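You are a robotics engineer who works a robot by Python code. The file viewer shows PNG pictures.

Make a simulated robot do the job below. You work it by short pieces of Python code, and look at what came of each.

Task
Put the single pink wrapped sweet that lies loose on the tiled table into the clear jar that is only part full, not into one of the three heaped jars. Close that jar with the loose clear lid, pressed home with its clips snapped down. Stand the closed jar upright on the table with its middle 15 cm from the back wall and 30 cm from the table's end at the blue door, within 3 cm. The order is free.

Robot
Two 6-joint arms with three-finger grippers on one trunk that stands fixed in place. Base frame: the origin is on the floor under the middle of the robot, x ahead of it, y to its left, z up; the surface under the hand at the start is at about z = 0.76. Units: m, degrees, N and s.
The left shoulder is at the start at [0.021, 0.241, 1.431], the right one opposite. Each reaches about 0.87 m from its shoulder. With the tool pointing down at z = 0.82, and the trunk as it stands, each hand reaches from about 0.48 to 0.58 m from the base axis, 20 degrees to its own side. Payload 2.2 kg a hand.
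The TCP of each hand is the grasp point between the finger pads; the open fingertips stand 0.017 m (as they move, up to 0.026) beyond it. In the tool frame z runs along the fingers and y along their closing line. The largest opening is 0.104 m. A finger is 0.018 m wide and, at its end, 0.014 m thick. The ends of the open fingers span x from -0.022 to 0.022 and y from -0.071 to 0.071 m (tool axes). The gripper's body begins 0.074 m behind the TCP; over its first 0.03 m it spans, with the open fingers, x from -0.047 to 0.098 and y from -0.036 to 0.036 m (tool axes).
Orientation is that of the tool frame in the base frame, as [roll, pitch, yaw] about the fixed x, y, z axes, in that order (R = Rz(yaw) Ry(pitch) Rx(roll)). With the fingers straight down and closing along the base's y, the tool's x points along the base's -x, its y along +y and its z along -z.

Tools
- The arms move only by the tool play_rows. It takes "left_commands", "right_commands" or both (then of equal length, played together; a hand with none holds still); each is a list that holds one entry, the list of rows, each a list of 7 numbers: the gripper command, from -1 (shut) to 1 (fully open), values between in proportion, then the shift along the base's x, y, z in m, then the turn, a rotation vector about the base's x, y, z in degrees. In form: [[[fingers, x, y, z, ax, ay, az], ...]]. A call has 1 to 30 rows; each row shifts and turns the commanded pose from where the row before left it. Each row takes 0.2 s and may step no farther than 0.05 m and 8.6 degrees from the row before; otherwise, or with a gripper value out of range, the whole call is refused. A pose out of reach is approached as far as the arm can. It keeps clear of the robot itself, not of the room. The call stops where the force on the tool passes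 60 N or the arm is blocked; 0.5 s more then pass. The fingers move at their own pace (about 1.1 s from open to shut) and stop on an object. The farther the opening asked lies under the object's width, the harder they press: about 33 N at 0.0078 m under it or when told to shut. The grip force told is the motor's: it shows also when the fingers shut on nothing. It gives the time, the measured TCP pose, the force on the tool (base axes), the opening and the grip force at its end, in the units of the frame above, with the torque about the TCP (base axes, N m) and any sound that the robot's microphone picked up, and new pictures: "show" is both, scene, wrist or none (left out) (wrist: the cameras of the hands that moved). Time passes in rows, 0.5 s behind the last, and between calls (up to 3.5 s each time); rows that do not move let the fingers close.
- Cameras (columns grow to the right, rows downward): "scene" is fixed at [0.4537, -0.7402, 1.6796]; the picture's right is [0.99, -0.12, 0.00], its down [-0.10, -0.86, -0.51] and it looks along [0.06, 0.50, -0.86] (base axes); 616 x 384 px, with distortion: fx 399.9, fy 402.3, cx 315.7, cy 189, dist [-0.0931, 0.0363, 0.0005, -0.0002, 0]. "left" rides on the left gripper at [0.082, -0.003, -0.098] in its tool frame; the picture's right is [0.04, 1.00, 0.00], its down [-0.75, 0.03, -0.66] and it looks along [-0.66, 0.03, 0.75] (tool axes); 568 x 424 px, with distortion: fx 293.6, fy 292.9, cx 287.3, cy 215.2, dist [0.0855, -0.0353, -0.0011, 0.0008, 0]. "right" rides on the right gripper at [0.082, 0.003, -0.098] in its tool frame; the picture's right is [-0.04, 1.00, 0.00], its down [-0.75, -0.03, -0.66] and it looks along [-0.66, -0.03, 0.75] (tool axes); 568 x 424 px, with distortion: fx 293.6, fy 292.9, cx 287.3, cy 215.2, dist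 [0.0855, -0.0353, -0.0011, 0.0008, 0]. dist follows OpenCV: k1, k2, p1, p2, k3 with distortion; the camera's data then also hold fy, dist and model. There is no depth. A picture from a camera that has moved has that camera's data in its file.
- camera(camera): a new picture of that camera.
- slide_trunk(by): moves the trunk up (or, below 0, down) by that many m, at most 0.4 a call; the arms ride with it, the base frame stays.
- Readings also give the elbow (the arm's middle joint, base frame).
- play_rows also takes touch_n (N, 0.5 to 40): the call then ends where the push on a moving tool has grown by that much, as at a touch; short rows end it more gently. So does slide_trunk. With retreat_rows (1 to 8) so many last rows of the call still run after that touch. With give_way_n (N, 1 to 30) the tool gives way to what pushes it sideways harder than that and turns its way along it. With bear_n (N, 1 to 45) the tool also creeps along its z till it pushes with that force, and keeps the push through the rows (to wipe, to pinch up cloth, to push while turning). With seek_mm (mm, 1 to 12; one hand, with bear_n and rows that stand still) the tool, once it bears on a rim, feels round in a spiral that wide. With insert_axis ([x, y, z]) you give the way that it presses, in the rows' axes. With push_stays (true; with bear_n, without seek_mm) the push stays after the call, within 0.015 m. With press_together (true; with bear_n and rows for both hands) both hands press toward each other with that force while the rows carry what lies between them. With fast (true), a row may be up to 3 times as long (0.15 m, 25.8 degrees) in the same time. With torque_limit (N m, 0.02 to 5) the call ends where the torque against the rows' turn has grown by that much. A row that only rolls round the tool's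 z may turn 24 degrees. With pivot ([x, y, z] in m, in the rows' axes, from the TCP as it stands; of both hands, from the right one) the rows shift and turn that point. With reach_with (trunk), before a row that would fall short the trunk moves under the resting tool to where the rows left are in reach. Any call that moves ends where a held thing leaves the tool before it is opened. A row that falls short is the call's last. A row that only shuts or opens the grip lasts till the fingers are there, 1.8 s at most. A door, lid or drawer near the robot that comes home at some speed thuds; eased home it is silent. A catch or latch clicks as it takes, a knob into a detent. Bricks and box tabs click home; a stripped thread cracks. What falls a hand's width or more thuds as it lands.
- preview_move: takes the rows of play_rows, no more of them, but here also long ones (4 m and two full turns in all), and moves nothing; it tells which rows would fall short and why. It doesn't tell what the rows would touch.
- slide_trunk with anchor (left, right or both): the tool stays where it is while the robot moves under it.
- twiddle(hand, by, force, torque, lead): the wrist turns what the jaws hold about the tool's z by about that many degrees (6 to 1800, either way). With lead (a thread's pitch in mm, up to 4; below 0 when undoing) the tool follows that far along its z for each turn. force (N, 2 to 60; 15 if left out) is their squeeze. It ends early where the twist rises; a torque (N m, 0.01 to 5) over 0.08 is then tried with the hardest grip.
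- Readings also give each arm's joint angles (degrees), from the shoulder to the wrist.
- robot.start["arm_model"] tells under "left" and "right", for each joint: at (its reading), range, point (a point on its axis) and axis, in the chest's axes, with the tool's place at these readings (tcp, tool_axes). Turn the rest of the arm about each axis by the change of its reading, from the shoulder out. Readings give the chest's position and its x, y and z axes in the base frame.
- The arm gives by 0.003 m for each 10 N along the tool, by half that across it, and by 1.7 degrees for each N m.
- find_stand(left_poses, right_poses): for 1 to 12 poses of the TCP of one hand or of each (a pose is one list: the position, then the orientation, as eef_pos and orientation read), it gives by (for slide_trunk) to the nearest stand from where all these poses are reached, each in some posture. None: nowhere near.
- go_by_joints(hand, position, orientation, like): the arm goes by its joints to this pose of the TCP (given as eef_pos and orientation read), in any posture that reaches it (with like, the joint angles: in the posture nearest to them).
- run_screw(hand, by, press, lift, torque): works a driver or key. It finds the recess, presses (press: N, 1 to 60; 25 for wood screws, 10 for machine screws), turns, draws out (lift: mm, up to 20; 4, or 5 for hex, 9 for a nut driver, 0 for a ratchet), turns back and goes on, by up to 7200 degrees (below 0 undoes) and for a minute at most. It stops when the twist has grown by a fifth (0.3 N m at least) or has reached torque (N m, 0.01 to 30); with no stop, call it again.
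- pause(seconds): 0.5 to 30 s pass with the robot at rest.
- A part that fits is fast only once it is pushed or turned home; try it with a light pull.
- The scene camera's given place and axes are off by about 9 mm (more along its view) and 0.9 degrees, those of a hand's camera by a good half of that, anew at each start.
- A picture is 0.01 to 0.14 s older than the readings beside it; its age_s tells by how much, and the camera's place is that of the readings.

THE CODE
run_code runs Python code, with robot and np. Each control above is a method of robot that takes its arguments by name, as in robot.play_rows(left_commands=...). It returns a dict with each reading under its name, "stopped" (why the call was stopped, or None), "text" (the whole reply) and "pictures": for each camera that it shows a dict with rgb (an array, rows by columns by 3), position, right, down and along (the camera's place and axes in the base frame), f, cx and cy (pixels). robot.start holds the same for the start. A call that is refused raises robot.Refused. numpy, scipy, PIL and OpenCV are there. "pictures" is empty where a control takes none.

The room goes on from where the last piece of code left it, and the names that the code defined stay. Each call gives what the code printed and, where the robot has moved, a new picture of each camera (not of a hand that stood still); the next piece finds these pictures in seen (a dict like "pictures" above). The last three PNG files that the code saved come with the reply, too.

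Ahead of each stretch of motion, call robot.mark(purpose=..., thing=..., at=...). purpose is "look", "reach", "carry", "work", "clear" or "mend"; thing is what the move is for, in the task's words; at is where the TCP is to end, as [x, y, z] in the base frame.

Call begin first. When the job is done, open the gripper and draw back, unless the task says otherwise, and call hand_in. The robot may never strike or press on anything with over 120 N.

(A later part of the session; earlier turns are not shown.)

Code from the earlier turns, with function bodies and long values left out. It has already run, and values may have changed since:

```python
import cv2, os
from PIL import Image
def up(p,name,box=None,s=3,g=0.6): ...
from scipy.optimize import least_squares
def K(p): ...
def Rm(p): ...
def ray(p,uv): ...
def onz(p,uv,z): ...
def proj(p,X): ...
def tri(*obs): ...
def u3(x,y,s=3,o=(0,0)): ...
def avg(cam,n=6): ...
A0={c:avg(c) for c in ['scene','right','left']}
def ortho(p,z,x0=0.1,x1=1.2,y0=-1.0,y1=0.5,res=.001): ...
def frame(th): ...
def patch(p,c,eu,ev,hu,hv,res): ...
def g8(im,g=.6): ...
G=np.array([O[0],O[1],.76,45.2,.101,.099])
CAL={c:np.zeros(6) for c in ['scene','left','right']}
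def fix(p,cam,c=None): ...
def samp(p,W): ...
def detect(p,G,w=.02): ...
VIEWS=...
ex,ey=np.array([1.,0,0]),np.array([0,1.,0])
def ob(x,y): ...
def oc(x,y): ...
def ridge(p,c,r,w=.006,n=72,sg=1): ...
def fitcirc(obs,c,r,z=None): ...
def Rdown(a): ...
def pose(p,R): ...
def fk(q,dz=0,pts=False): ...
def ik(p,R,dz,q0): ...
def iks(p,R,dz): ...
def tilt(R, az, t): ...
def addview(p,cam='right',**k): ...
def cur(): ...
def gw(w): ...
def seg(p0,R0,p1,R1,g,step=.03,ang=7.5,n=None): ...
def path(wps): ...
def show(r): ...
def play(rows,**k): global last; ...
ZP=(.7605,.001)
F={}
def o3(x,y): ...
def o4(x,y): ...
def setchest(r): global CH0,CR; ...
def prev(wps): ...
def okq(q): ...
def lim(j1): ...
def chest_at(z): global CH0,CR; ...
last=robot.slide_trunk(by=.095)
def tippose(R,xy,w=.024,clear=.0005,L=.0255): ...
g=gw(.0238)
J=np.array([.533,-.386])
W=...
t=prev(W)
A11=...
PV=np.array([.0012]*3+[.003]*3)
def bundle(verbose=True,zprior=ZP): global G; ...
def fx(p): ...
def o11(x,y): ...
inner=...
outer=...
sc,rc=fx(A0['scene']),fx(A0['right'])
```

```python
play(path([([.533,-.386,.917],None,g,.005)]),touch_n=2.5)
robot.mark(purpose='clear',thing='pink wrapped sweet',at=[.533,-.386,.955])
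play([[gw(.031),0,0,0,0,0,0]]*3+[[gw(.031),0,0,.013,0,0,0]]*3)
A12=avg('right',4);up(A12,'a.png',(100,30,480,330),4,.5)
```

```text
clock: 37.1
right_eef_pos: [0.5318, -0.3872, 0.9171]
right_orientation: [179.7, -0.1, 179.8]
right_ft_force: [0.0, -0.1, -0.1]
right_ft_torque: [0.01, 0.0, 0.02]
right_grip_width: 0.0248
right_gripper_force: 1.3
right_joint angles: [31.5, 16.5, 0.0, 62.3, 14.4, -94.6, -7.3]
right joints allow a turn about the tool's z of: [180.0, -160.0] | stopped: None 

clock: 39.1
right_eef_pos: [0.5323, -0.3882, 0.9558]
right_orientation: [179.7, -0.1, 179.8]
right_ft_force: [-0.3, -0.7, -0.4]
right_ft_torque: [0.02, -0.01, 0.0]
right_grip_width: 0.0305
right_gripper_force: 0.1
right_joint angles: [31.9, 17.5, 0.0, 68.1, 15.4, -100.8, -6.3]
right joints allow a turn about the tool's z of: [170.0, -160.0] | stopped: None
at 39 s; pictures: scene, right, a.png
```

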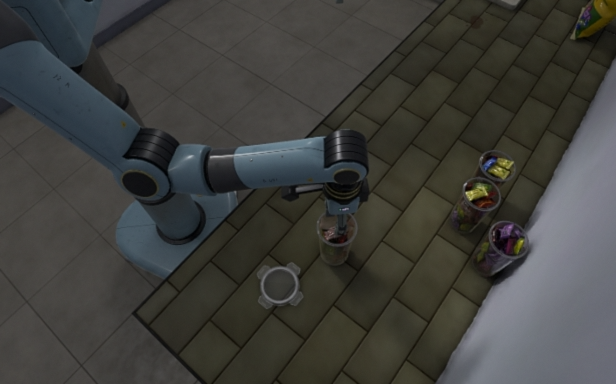

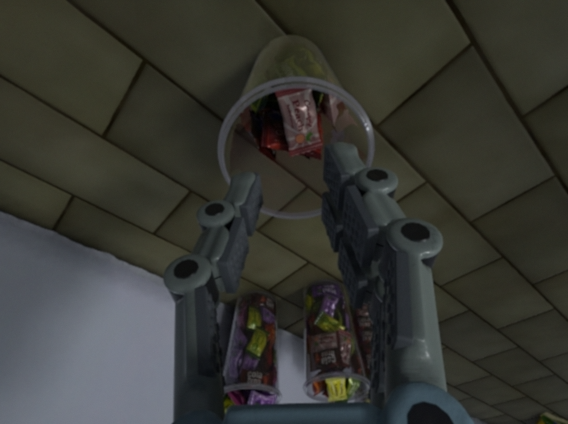

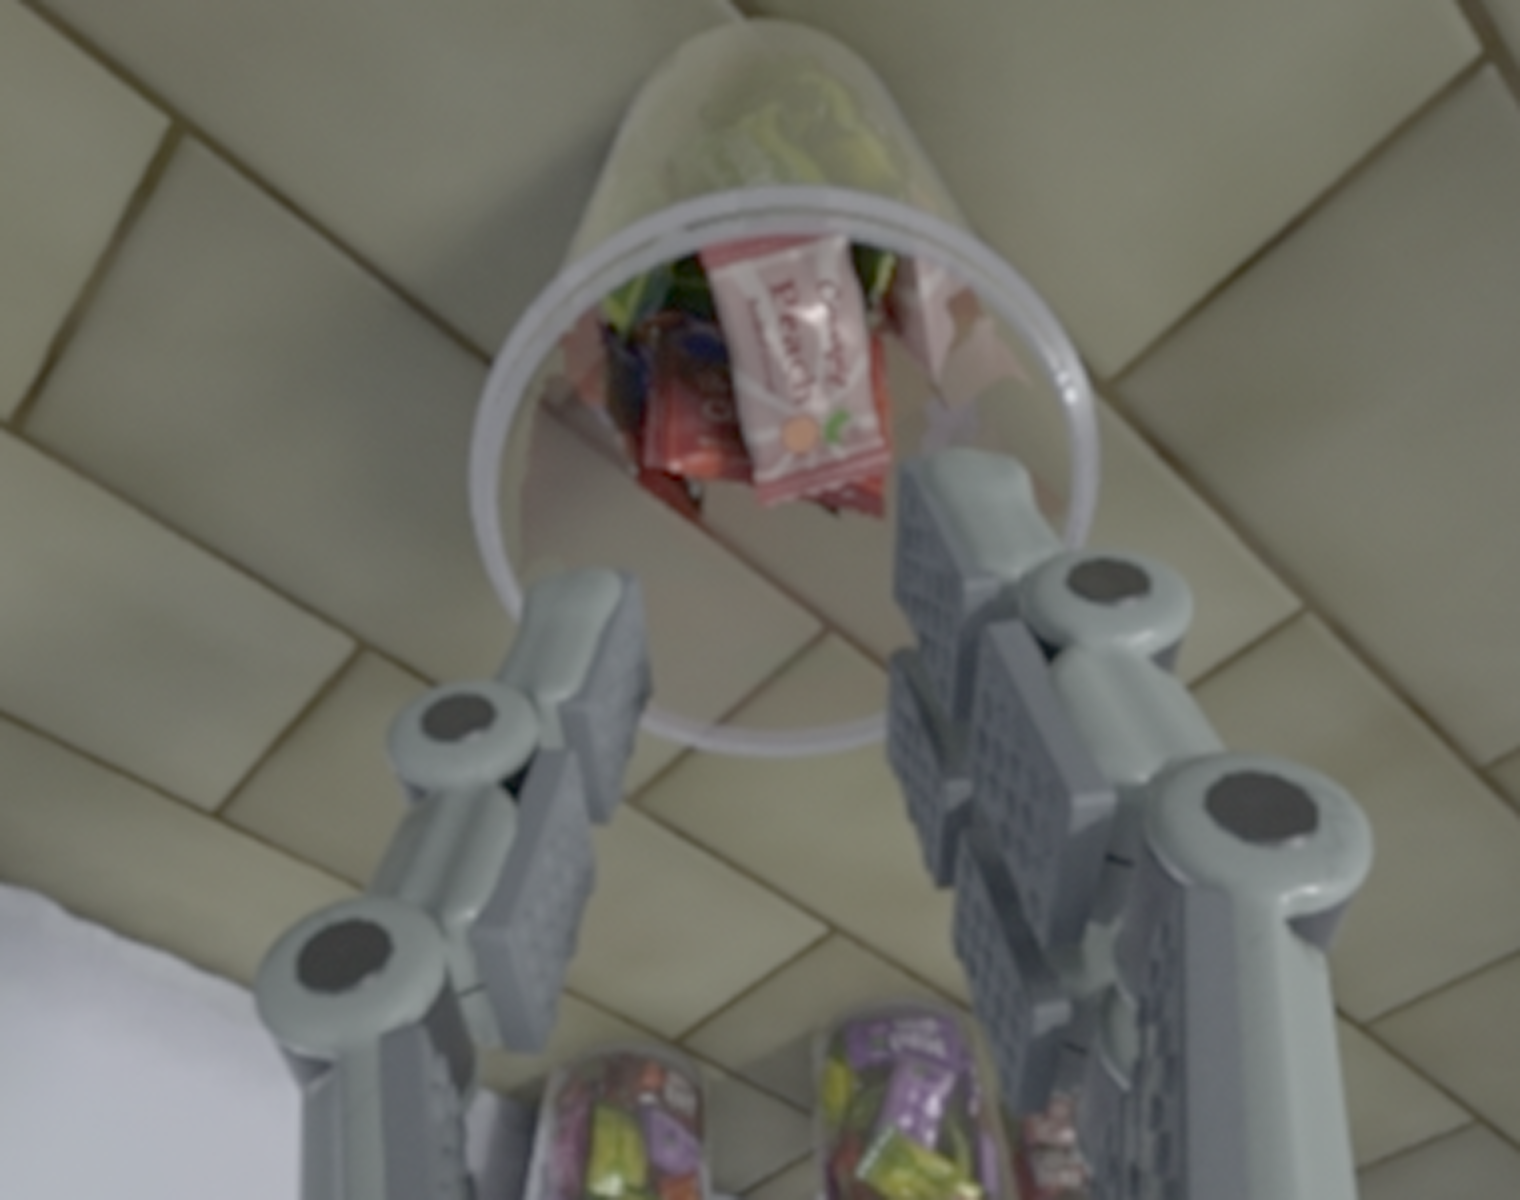

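```python
L=np.array([.3962,-.4534])
robot.mark(purpose='reach',thing='loose clear lid',at=[.396,-.453,.782])
W=[([.44,-.432,.945],Rdown(0),1,.027),([.402,-.45,.88],Rdown(0),1,.026),([*L,.812],Rdown(0),1,.018)]
t=prev(W+[([*L,.78],Rdown(0),1,.018)]);print(t)
if 'short' not in t:
    play(path(W))
    A13=avg('right',6);up(A13,'a.png',(100,30,480,330),4,.5)
    VIEWS.append(('right',A12,detect(fix(A12,'right'),G,.01)));addview(A13)
    Image.fromarray(g8(patch(fix(A13,'right'),np.r_[L,.772],ex,ey,.07,.07,.0001)[0],.5)[::-1]).save('b.png')
```

```text
every row is in reach
clock: 41.7
right_eef_pos: [0.396, -0.4511, 0.8126]
right_orientation: [-179.8, -0.1, 179.9]
right_ft_force: [-0.9, 0.1, -0.2]
right_ft_torque: [-0.02, -0.01, 0.0]
right_grip_width: 0.104
right_gripper_force: 0.1
right_joint angles: [7.8, 26.3, 0.0, 72.1, 26.1, -81.4, -7.9]
right joints allow a turn about the tool's z of: [180.0, -160.0] | stopped: None 

G [ 0.6541 -0.2275  0.7612 45.1531  0.1     0.0982]
{'scene': array([-0.0083, -0.0029,  0.0083, -0.0065,  0.002 , -0.0009]), 'left': array([ 0.0035, -0.0002,  0.0042, -0.0029,  0.0063,  0.0022]), 'right': array([-0.003 , -0.0039,  0.0004,  0.0007,  0.0056,  0.0059])}
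[(215, 0.11), (107, 0.13), (61, 0.1), (64, 0.11), (37, 0.11), (35, 0.11), (35, 0.11), (62, 0.15), (7, 0.08), (74, 0.15), (74, 0.13), (20, 0.07)]
[[-0.  -0.   0.  -0.   0.  -0. ]
 [ 0.7  0.1  0.1  0.9 -1.4 -1. ]
 [ 0.7 -0.   0.3 -1.1  2.3  0.8]
 [ 0.3  0.1  0.3 -0.7  0.7  0.5]
 [ 0.3  1.3 -1.5 -0.7  2.8  0.6]
 [-1.7  0.5  0.8  1.8  1.4  1.3]
 [ 0.2  0.1 -0.6  2.4  2.7  1. ]
 [ 1.1 -1.2  0.7  0.5  1.9 -1.1]
 [-0.4 -1.1 -0.7  0.7 -1.4  1.3]
 [-1.7  0.3 -0.5 -1.8 -3.3 -1.3]
 [ 1.1 -0.9 -0.1 -2.9 -2.1 -0.4]
 [-0.5  0.1  1.5  0.2  0.8  1.1]]
at 42 s; pictures: scene, right, a.png, b.png
```

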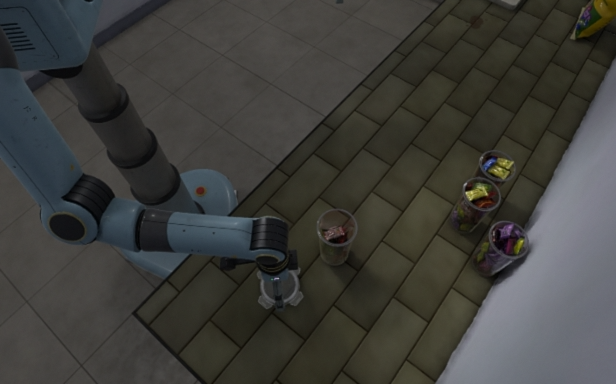

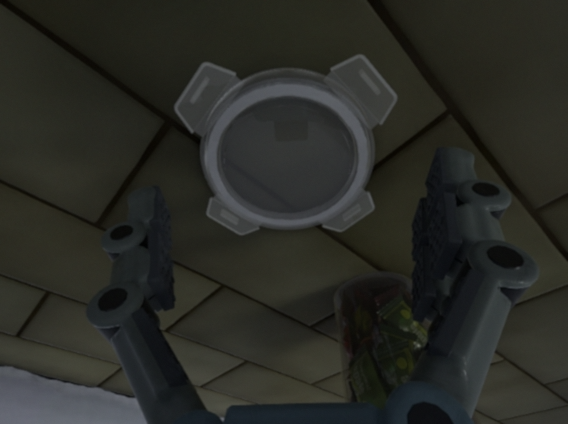

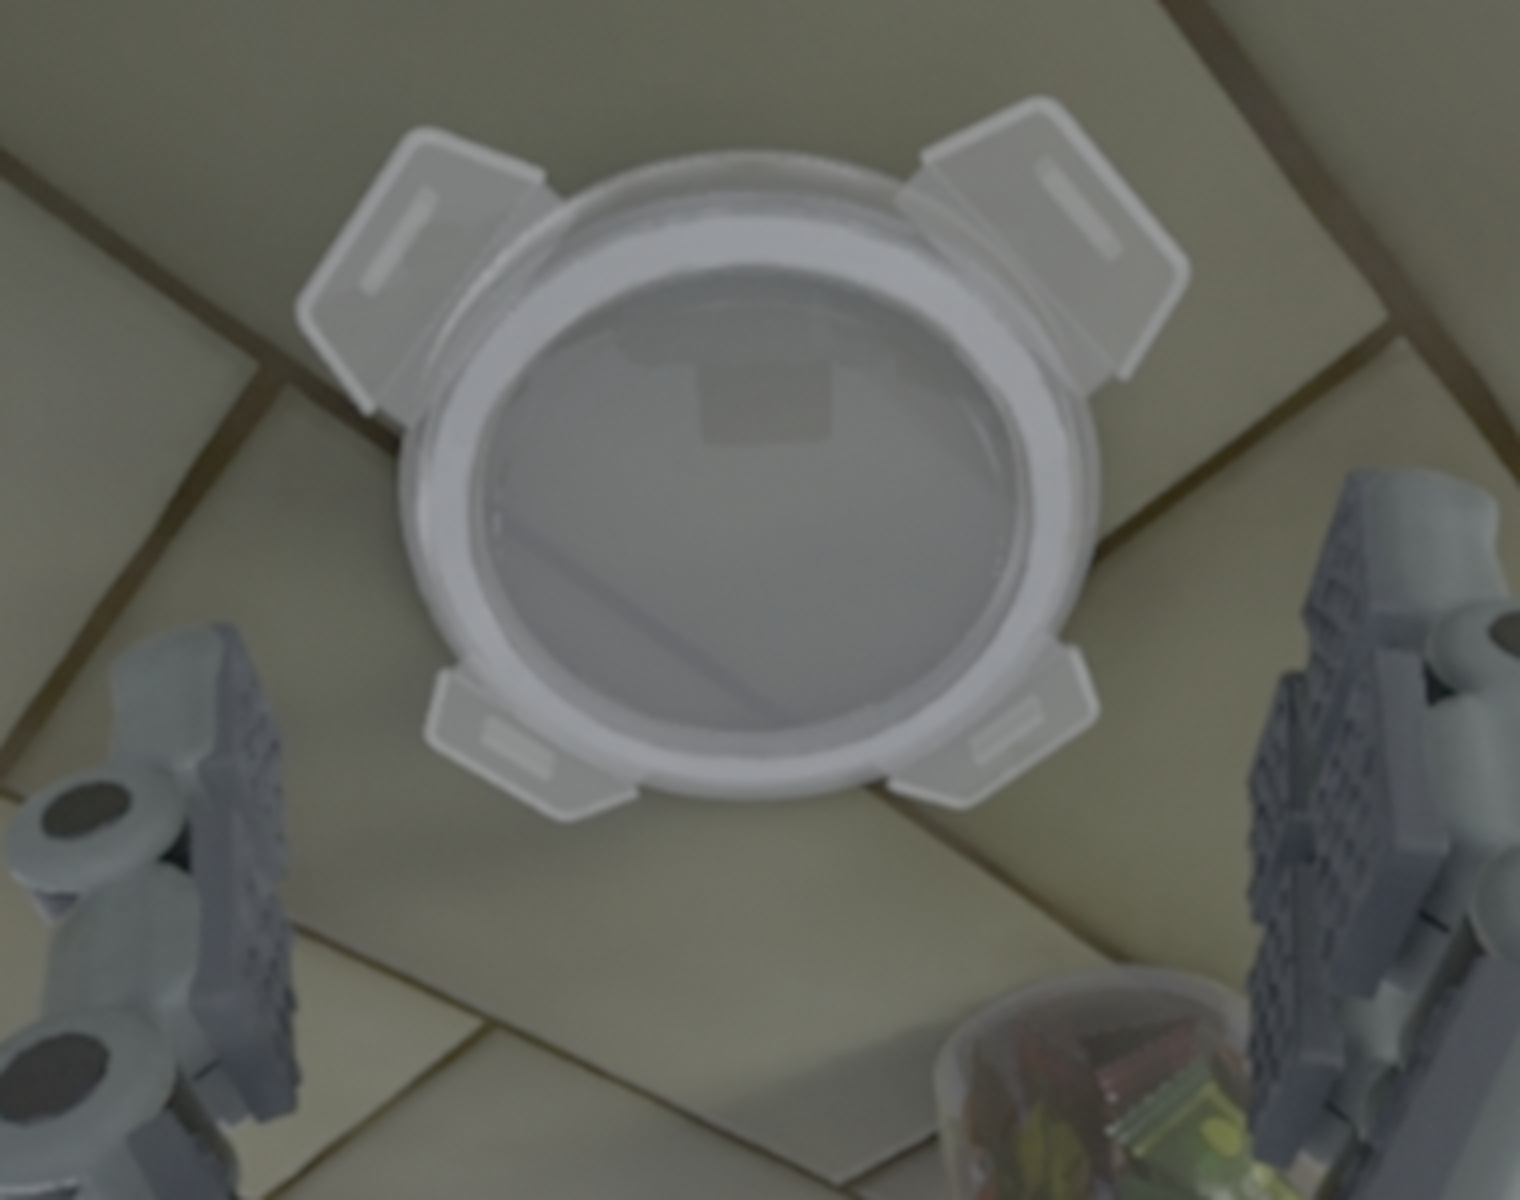

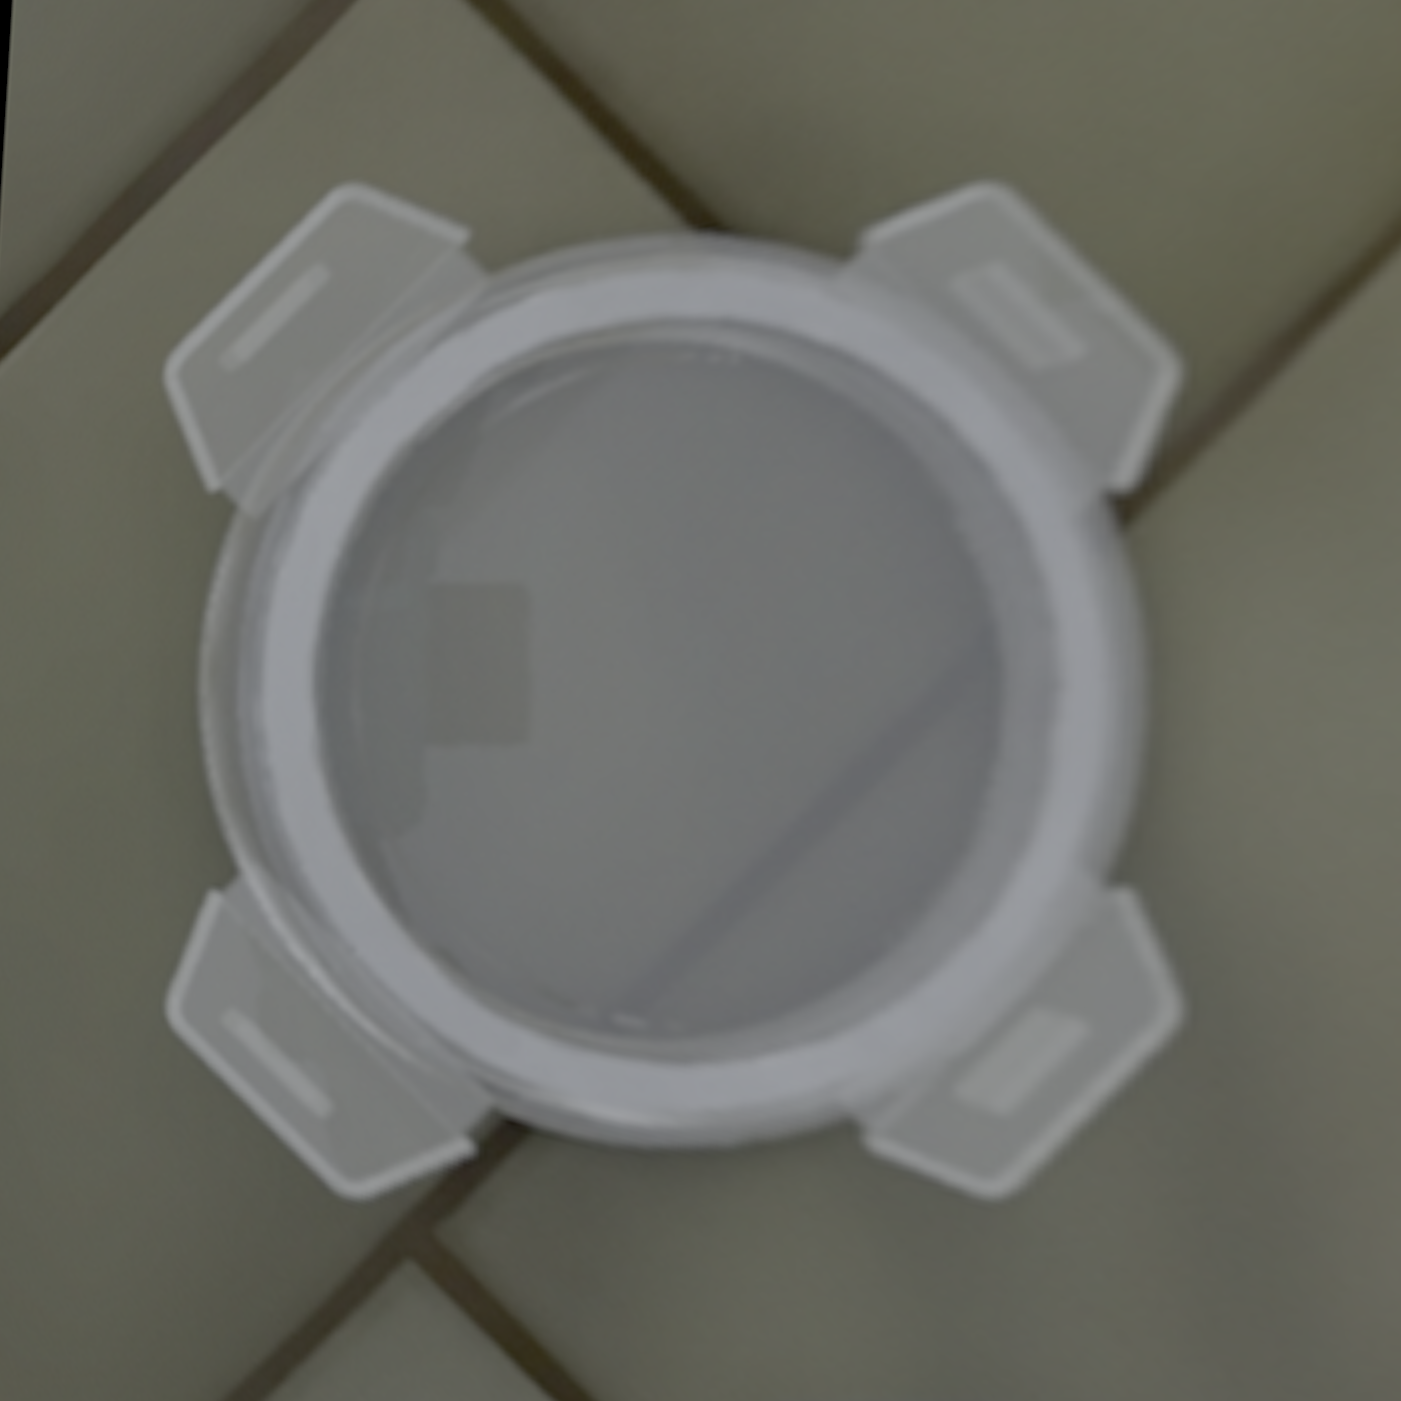

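```python
L=np.array([.3955,-.4524])
play(path([([*L,.7815],Rdown(0),1,.005)]),touch_n=2.5)
A14=avg('right',5)
def tool2base(P): p,R=cur();return p+R.apply(P)
def overlay(p,name,pts,box=(100,30,480,330),s=4,g=.5):
    im=cv2.resize(g8(p['rgb'][box[1]:box[3],box[0]:box[2]],g),None,fx=s,fy=s,interpolation=cv2.INTER_CUBIC)
    for uv in proj(p,pts).reshape(-1,2):
        cv2.circle(im,tuple(int(round(v)) for v in (uv-box[:2]+.5)*s-.5),2,(255,0,0),-1)
    Image.fromarray(im).save(name)
a=fix(A14,'right')
overlay(a,'a.png',tool2base([[x,.052,.017] for x in (-.022,-.004,.004,.022)]+[[x,-.052,.017] for x in (-.009,.009)]))
Image.fromarray(g8(patch(a,np.r_[cur()[0][:2],.7685],ex,ey,.07,.07,.0001)[0],.5)[::-1]).save('b.png')
```

```text
clock: 43.5
right_eef_pos: [0.3952, -0.4526, 0.78]
right_orientation: [179.7, 0.0, -179.9]
right_ft_force: [-0.8, 0.6, 0.1]
right_ft_torque: [0.01, -0.02, 0.02]
right_grip_width: 0.104
right_gripper_force: 0.0
right_joint angles: [9.6, 24.7, 0.0, 64.2, 25.4, -75.9, -10.9]
right joints allow a turn about the tool's z of: [180.0, -160.0] | stopped: None
at 44 s; pictures: scene, right, a.png, b.png
```

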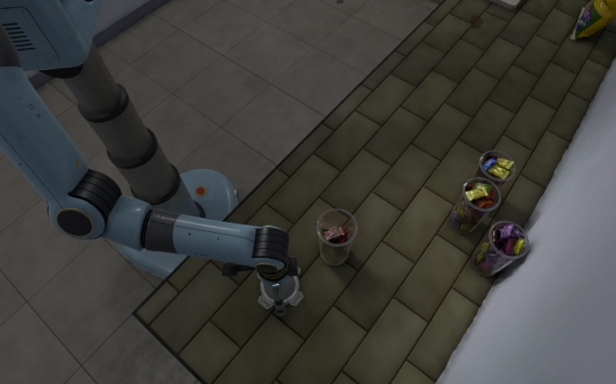

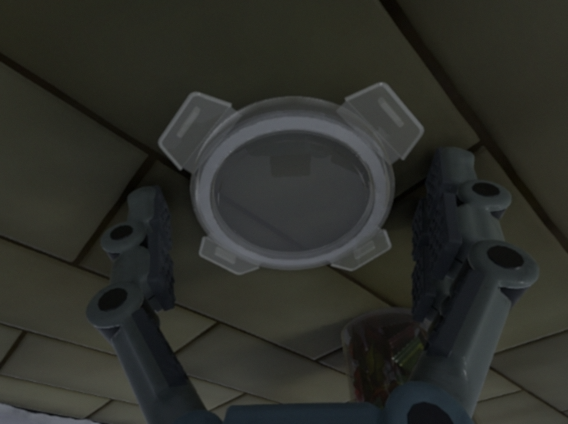

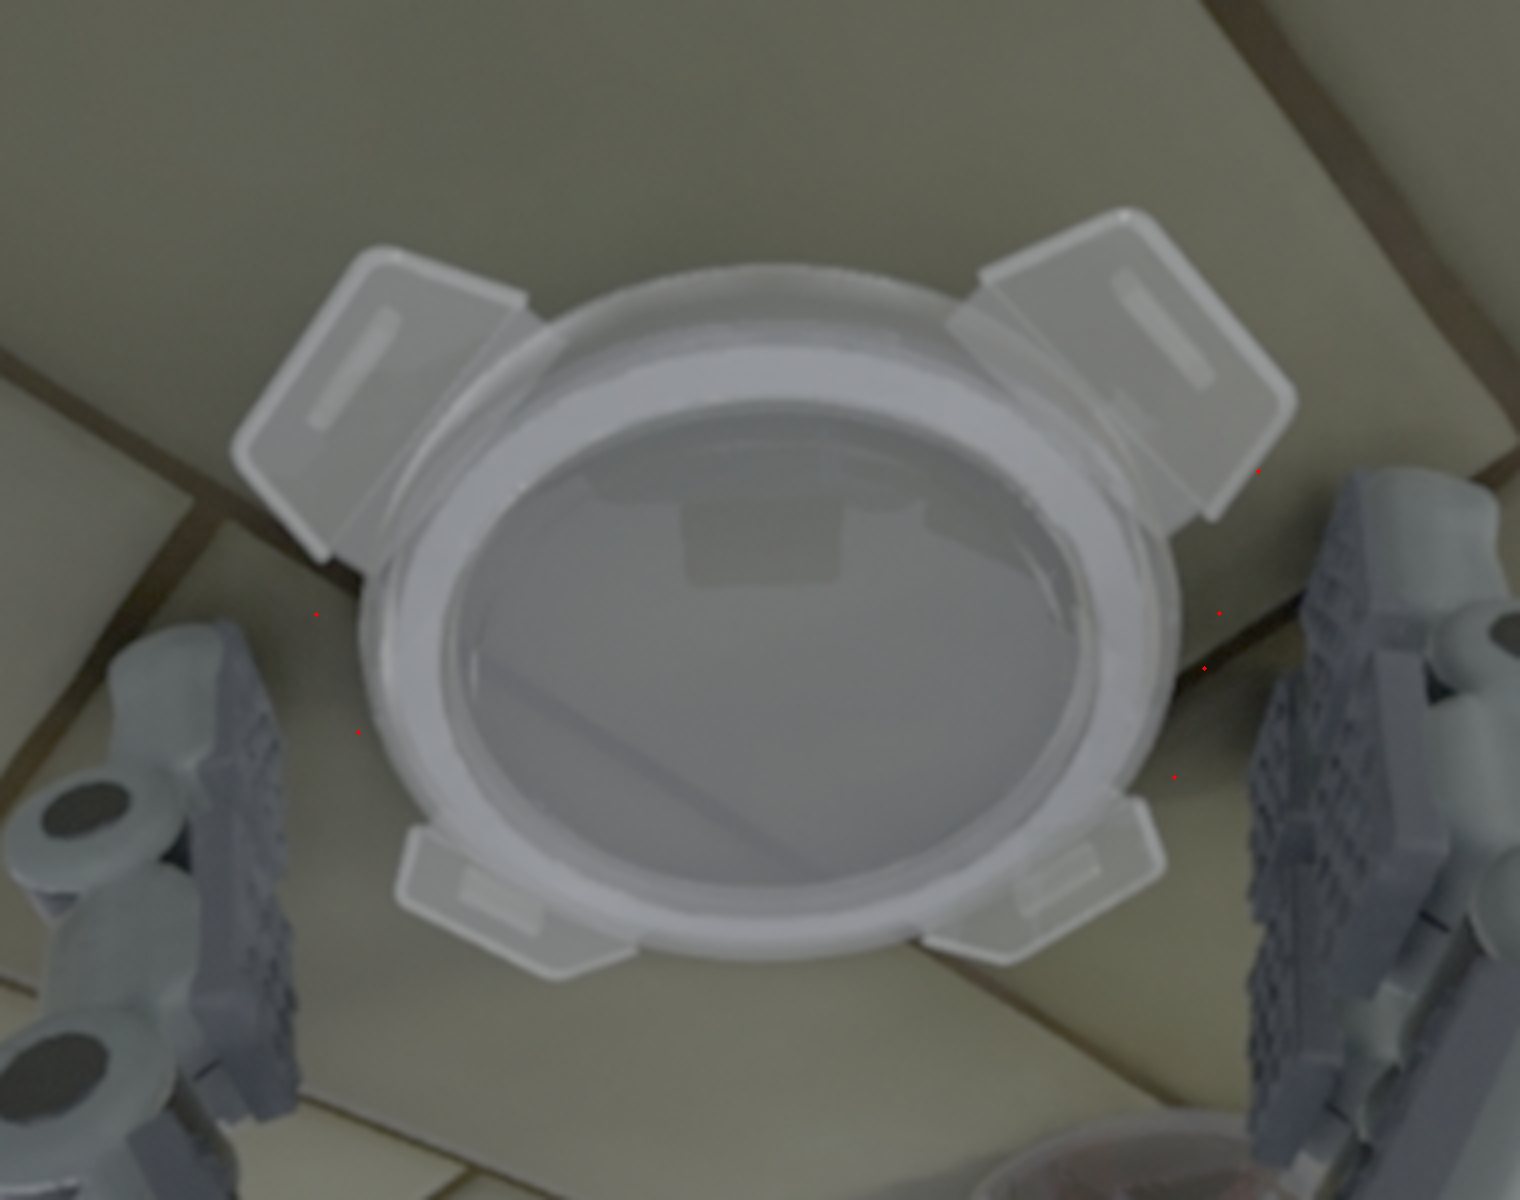

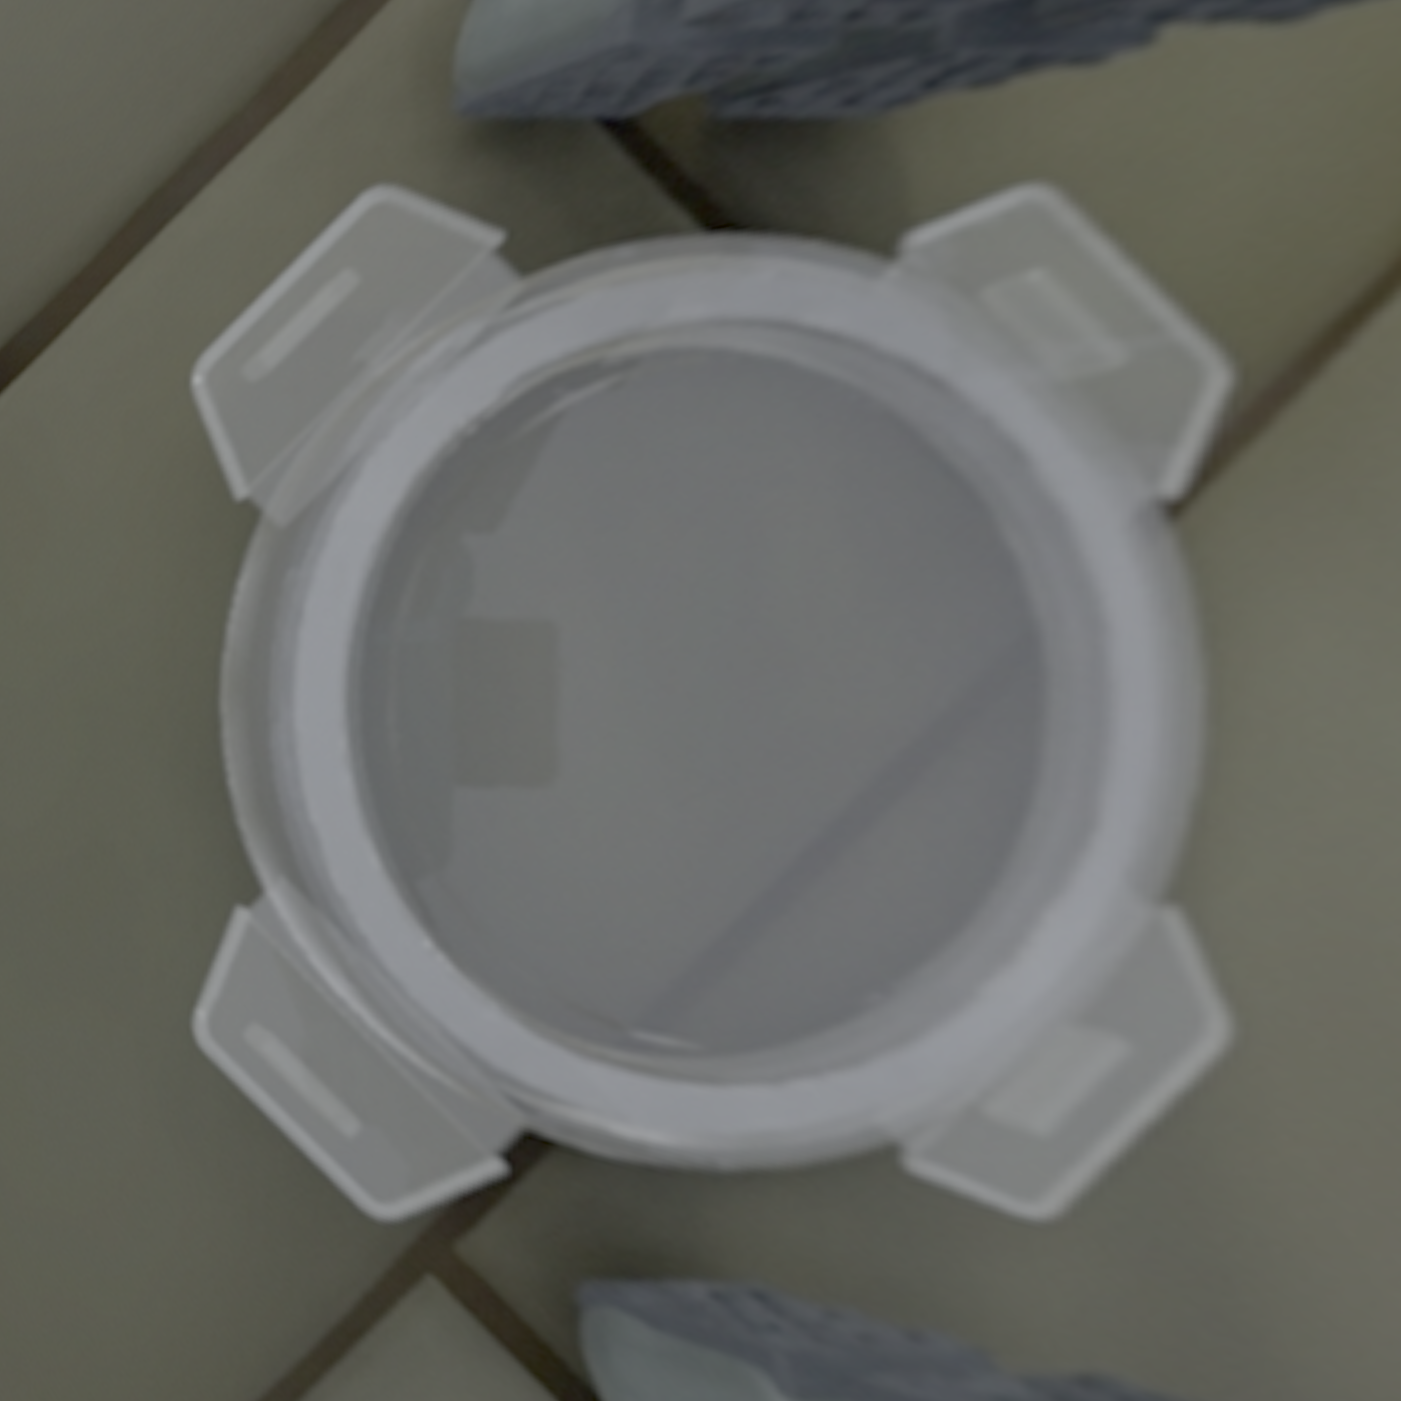

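```python
w=.086
play([[gw(.098),0,0,.0036,0,0,0],[gw(.092),0,0,0,0,0,0]]+[[gw(w),0,0,0,0,0,0]]*3)
A15=avg('right',5);up(A15,'a.png',(100,30,480,330),4,.5)
```

```text
clock: 44.8
right_eef_pos: [0.3957, -0.4541, 0.7838]
right_orientation: [179.7, 0.0, -179.9]
right_ft_force: [-0.4, -0.1, 0.6]
right_mean force: [0.14, 0.44, 0.14]
right_ft_torque: [-0.01, 0.01, 0.01]
right_grip_width: 0.0862
right_gripper_force: 0.5
right_joint angles: [9.4, 24.9, 0.0, 65.1, 25.5, -76.5, -10.6]
right joints allow a turn about the tool's z of: [180.0, -160.0] | stopped: None
at 45 s; pictures: scene, right, a.png
```

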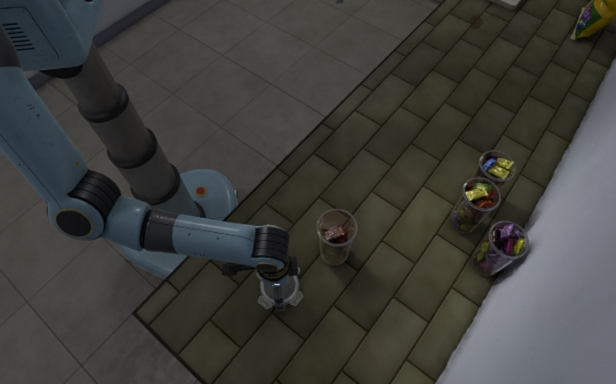

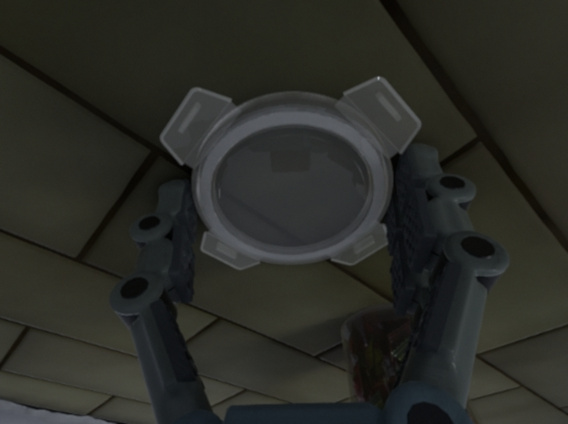

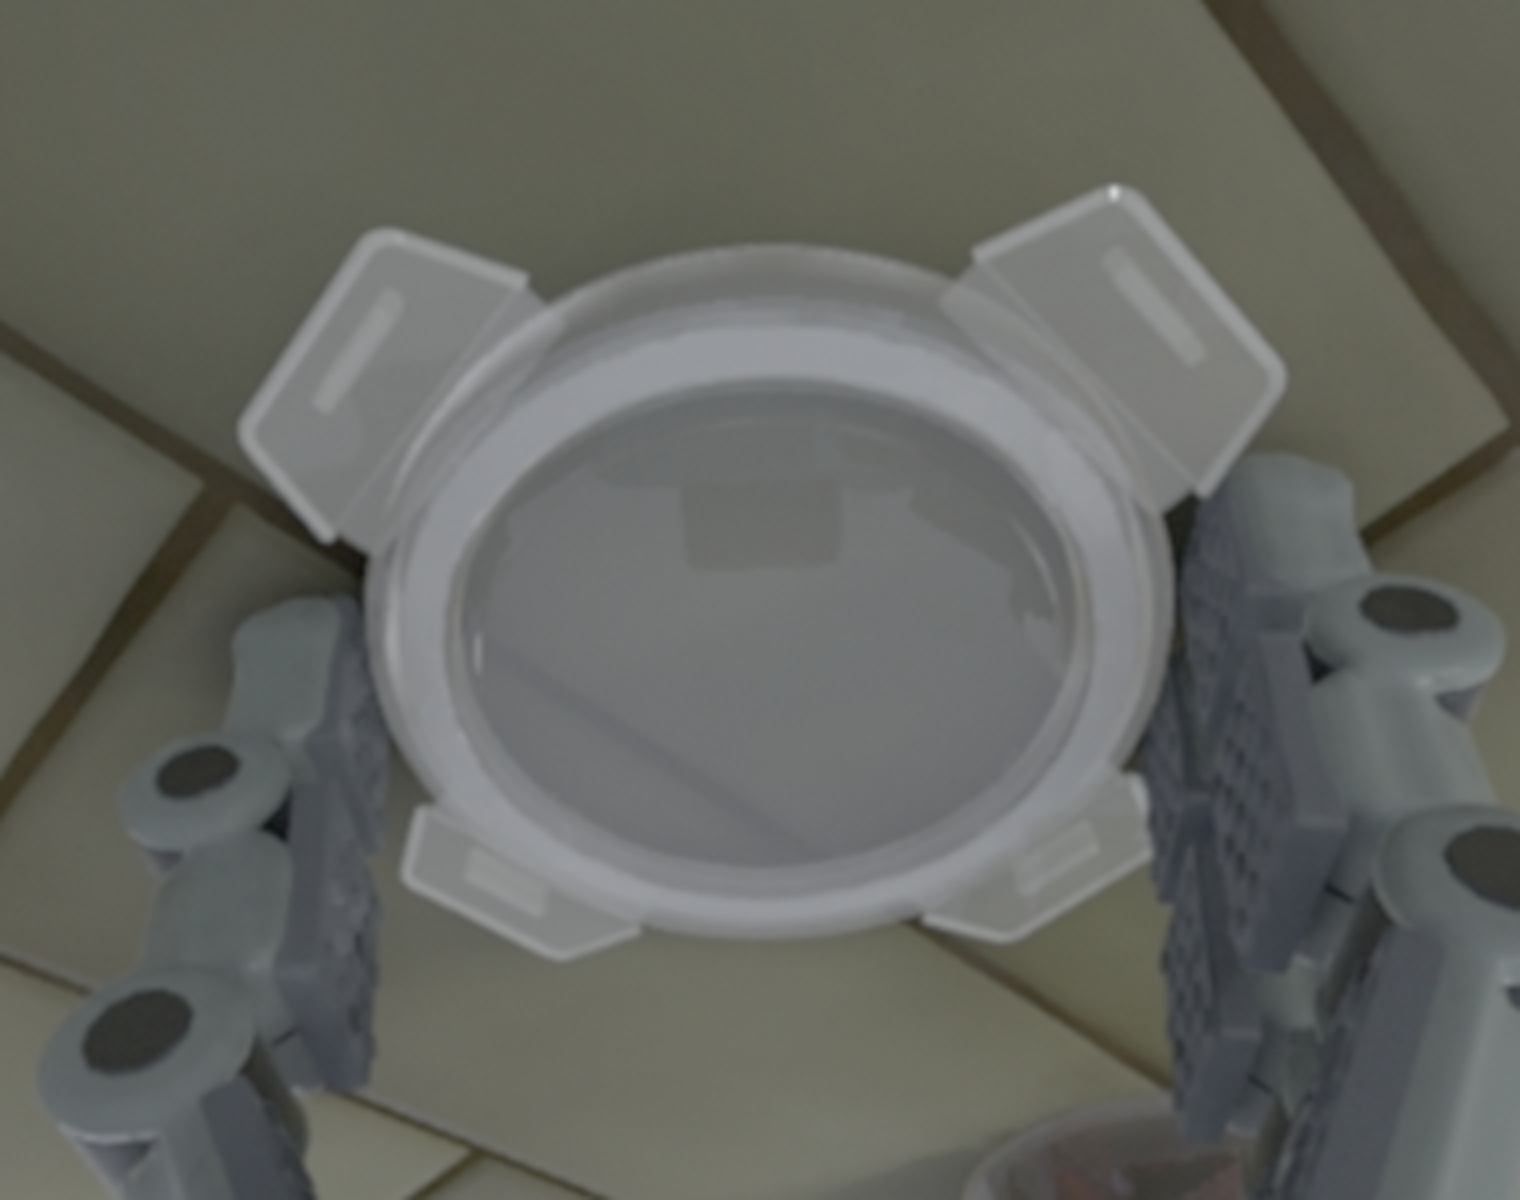

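```python
g=gw(.0828)
play([[g,0,0,0,0,0,0]]*2)
if last['right_gripper_force']>3:
    robot.mark(purpose='carry',thing='loose clear lid',at=[.533,-.385,.922])
    play([[g,0,0,.004,0,0,0],[g,0,0,.008,0,0,0],[g,0,0,.01,0,0,0]])
A16=avg('right',5);up(A16,'a.png',(100,30,480,330),4,.5)
```

```text
clock: 45.6
right_eef_pos: [0.3959, -0.4541, 0.7838]
right_orientation: [179.6, 0.0, -179.9]
right_ft_force: [-0.3, 0.7, 1.7]
right_mean force: [-0.08, -0.23, 0.8]
right_ft_torque: [-0.08, 0.03, -0.02]
right_grip_width: 0.0862
right_gripper_force: 10.8
right_joint angles: [9.5, 24.9, 0.0, 64.9, 25.5, -76.5, -10.6]
right joints allow a turn about the tool's z of: [180.0, -160.0] | stopped: None 

clock: 46.8
right_eef_pos: [0.3945, -0.4537, 0.8057]
right_orientation: [179.7, -0.1, -179.9]
right_ft_force: [0.4, 0.4, -1.1]
right_ft_torque: [0.04, 0.01, -0.01]
right_grip_width: 0.0862
right_gripper_force: 11.0
right_joint angles: [8.0, 26.5, 0.0, 70.5, 26.9, -80.3, -8.7]
right joints allow a turn about the tool's z of: [180.0, -160.0] | stopped: None
at 47 s; pictures: scene, right, a.png
```

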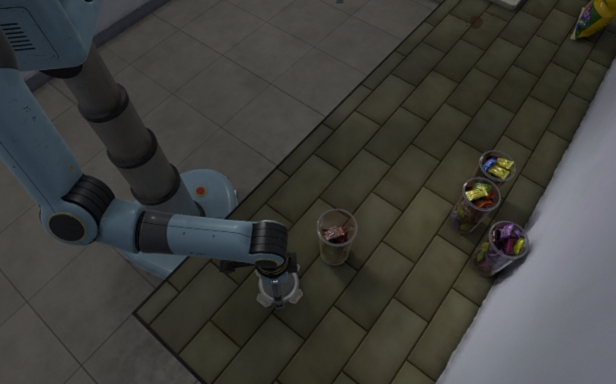

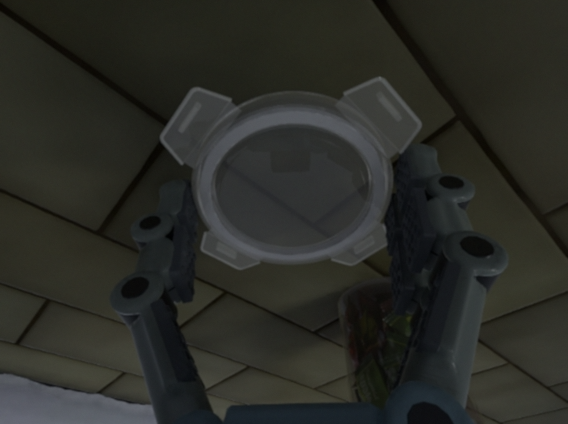

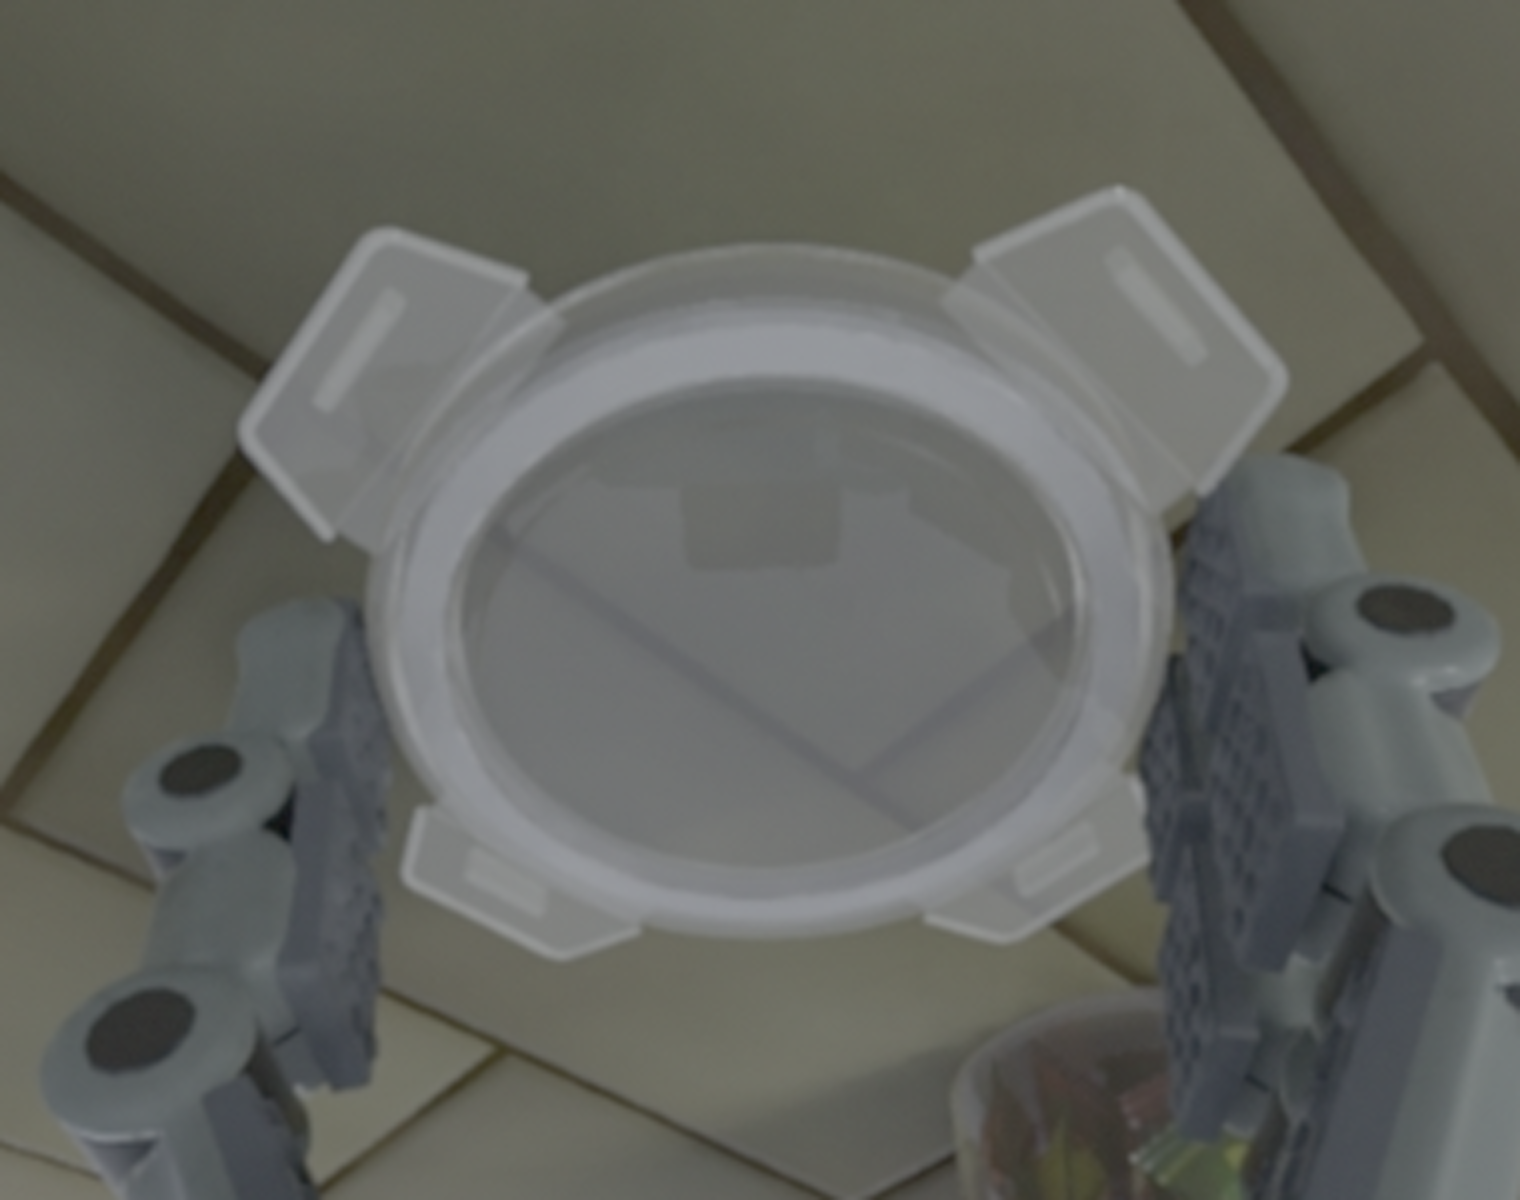

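```python
W=[([.40,-.451,.90],Rdown(0),g,.02),([.425,-.438,.95],Rdown(0),g,.02),([.49,-.405,.958],Rdown(0),g,.019),([.533,-.384,.947],Rdown(0),g,.013)]
t=prev(W);print(t)
if 'short' not in t:
    play(path(W))
    A17=avg('right',8);S17=avg('scene',4);up(A17,'a.png',(100,30,480,330),4,.5);up(S17,'b.png',(280,160,400,280),8)
```

```text
every row is in reach
clock: 50.4
right_eef_pos: [0.5335, -0.3832, 0.9474]
right_orientation: [-179.5, 0.1, -180.0]
right_ft_force: [-0.1, 0.1, 0.6]
right_ft_torque: [0.0, -0.02, 0.02]
right_grip_width: 0.0862
right_gripper_force: 11.2
right_joint angles: [31.6, 16.6, 0.0, 67.8, 13.8, -99.6, -6.4]
right joints allow a turn about the tool's z of: [170.0, -160.0] | stopped: None
at 50 s; pictures: scene, right, a.png, b.png
```

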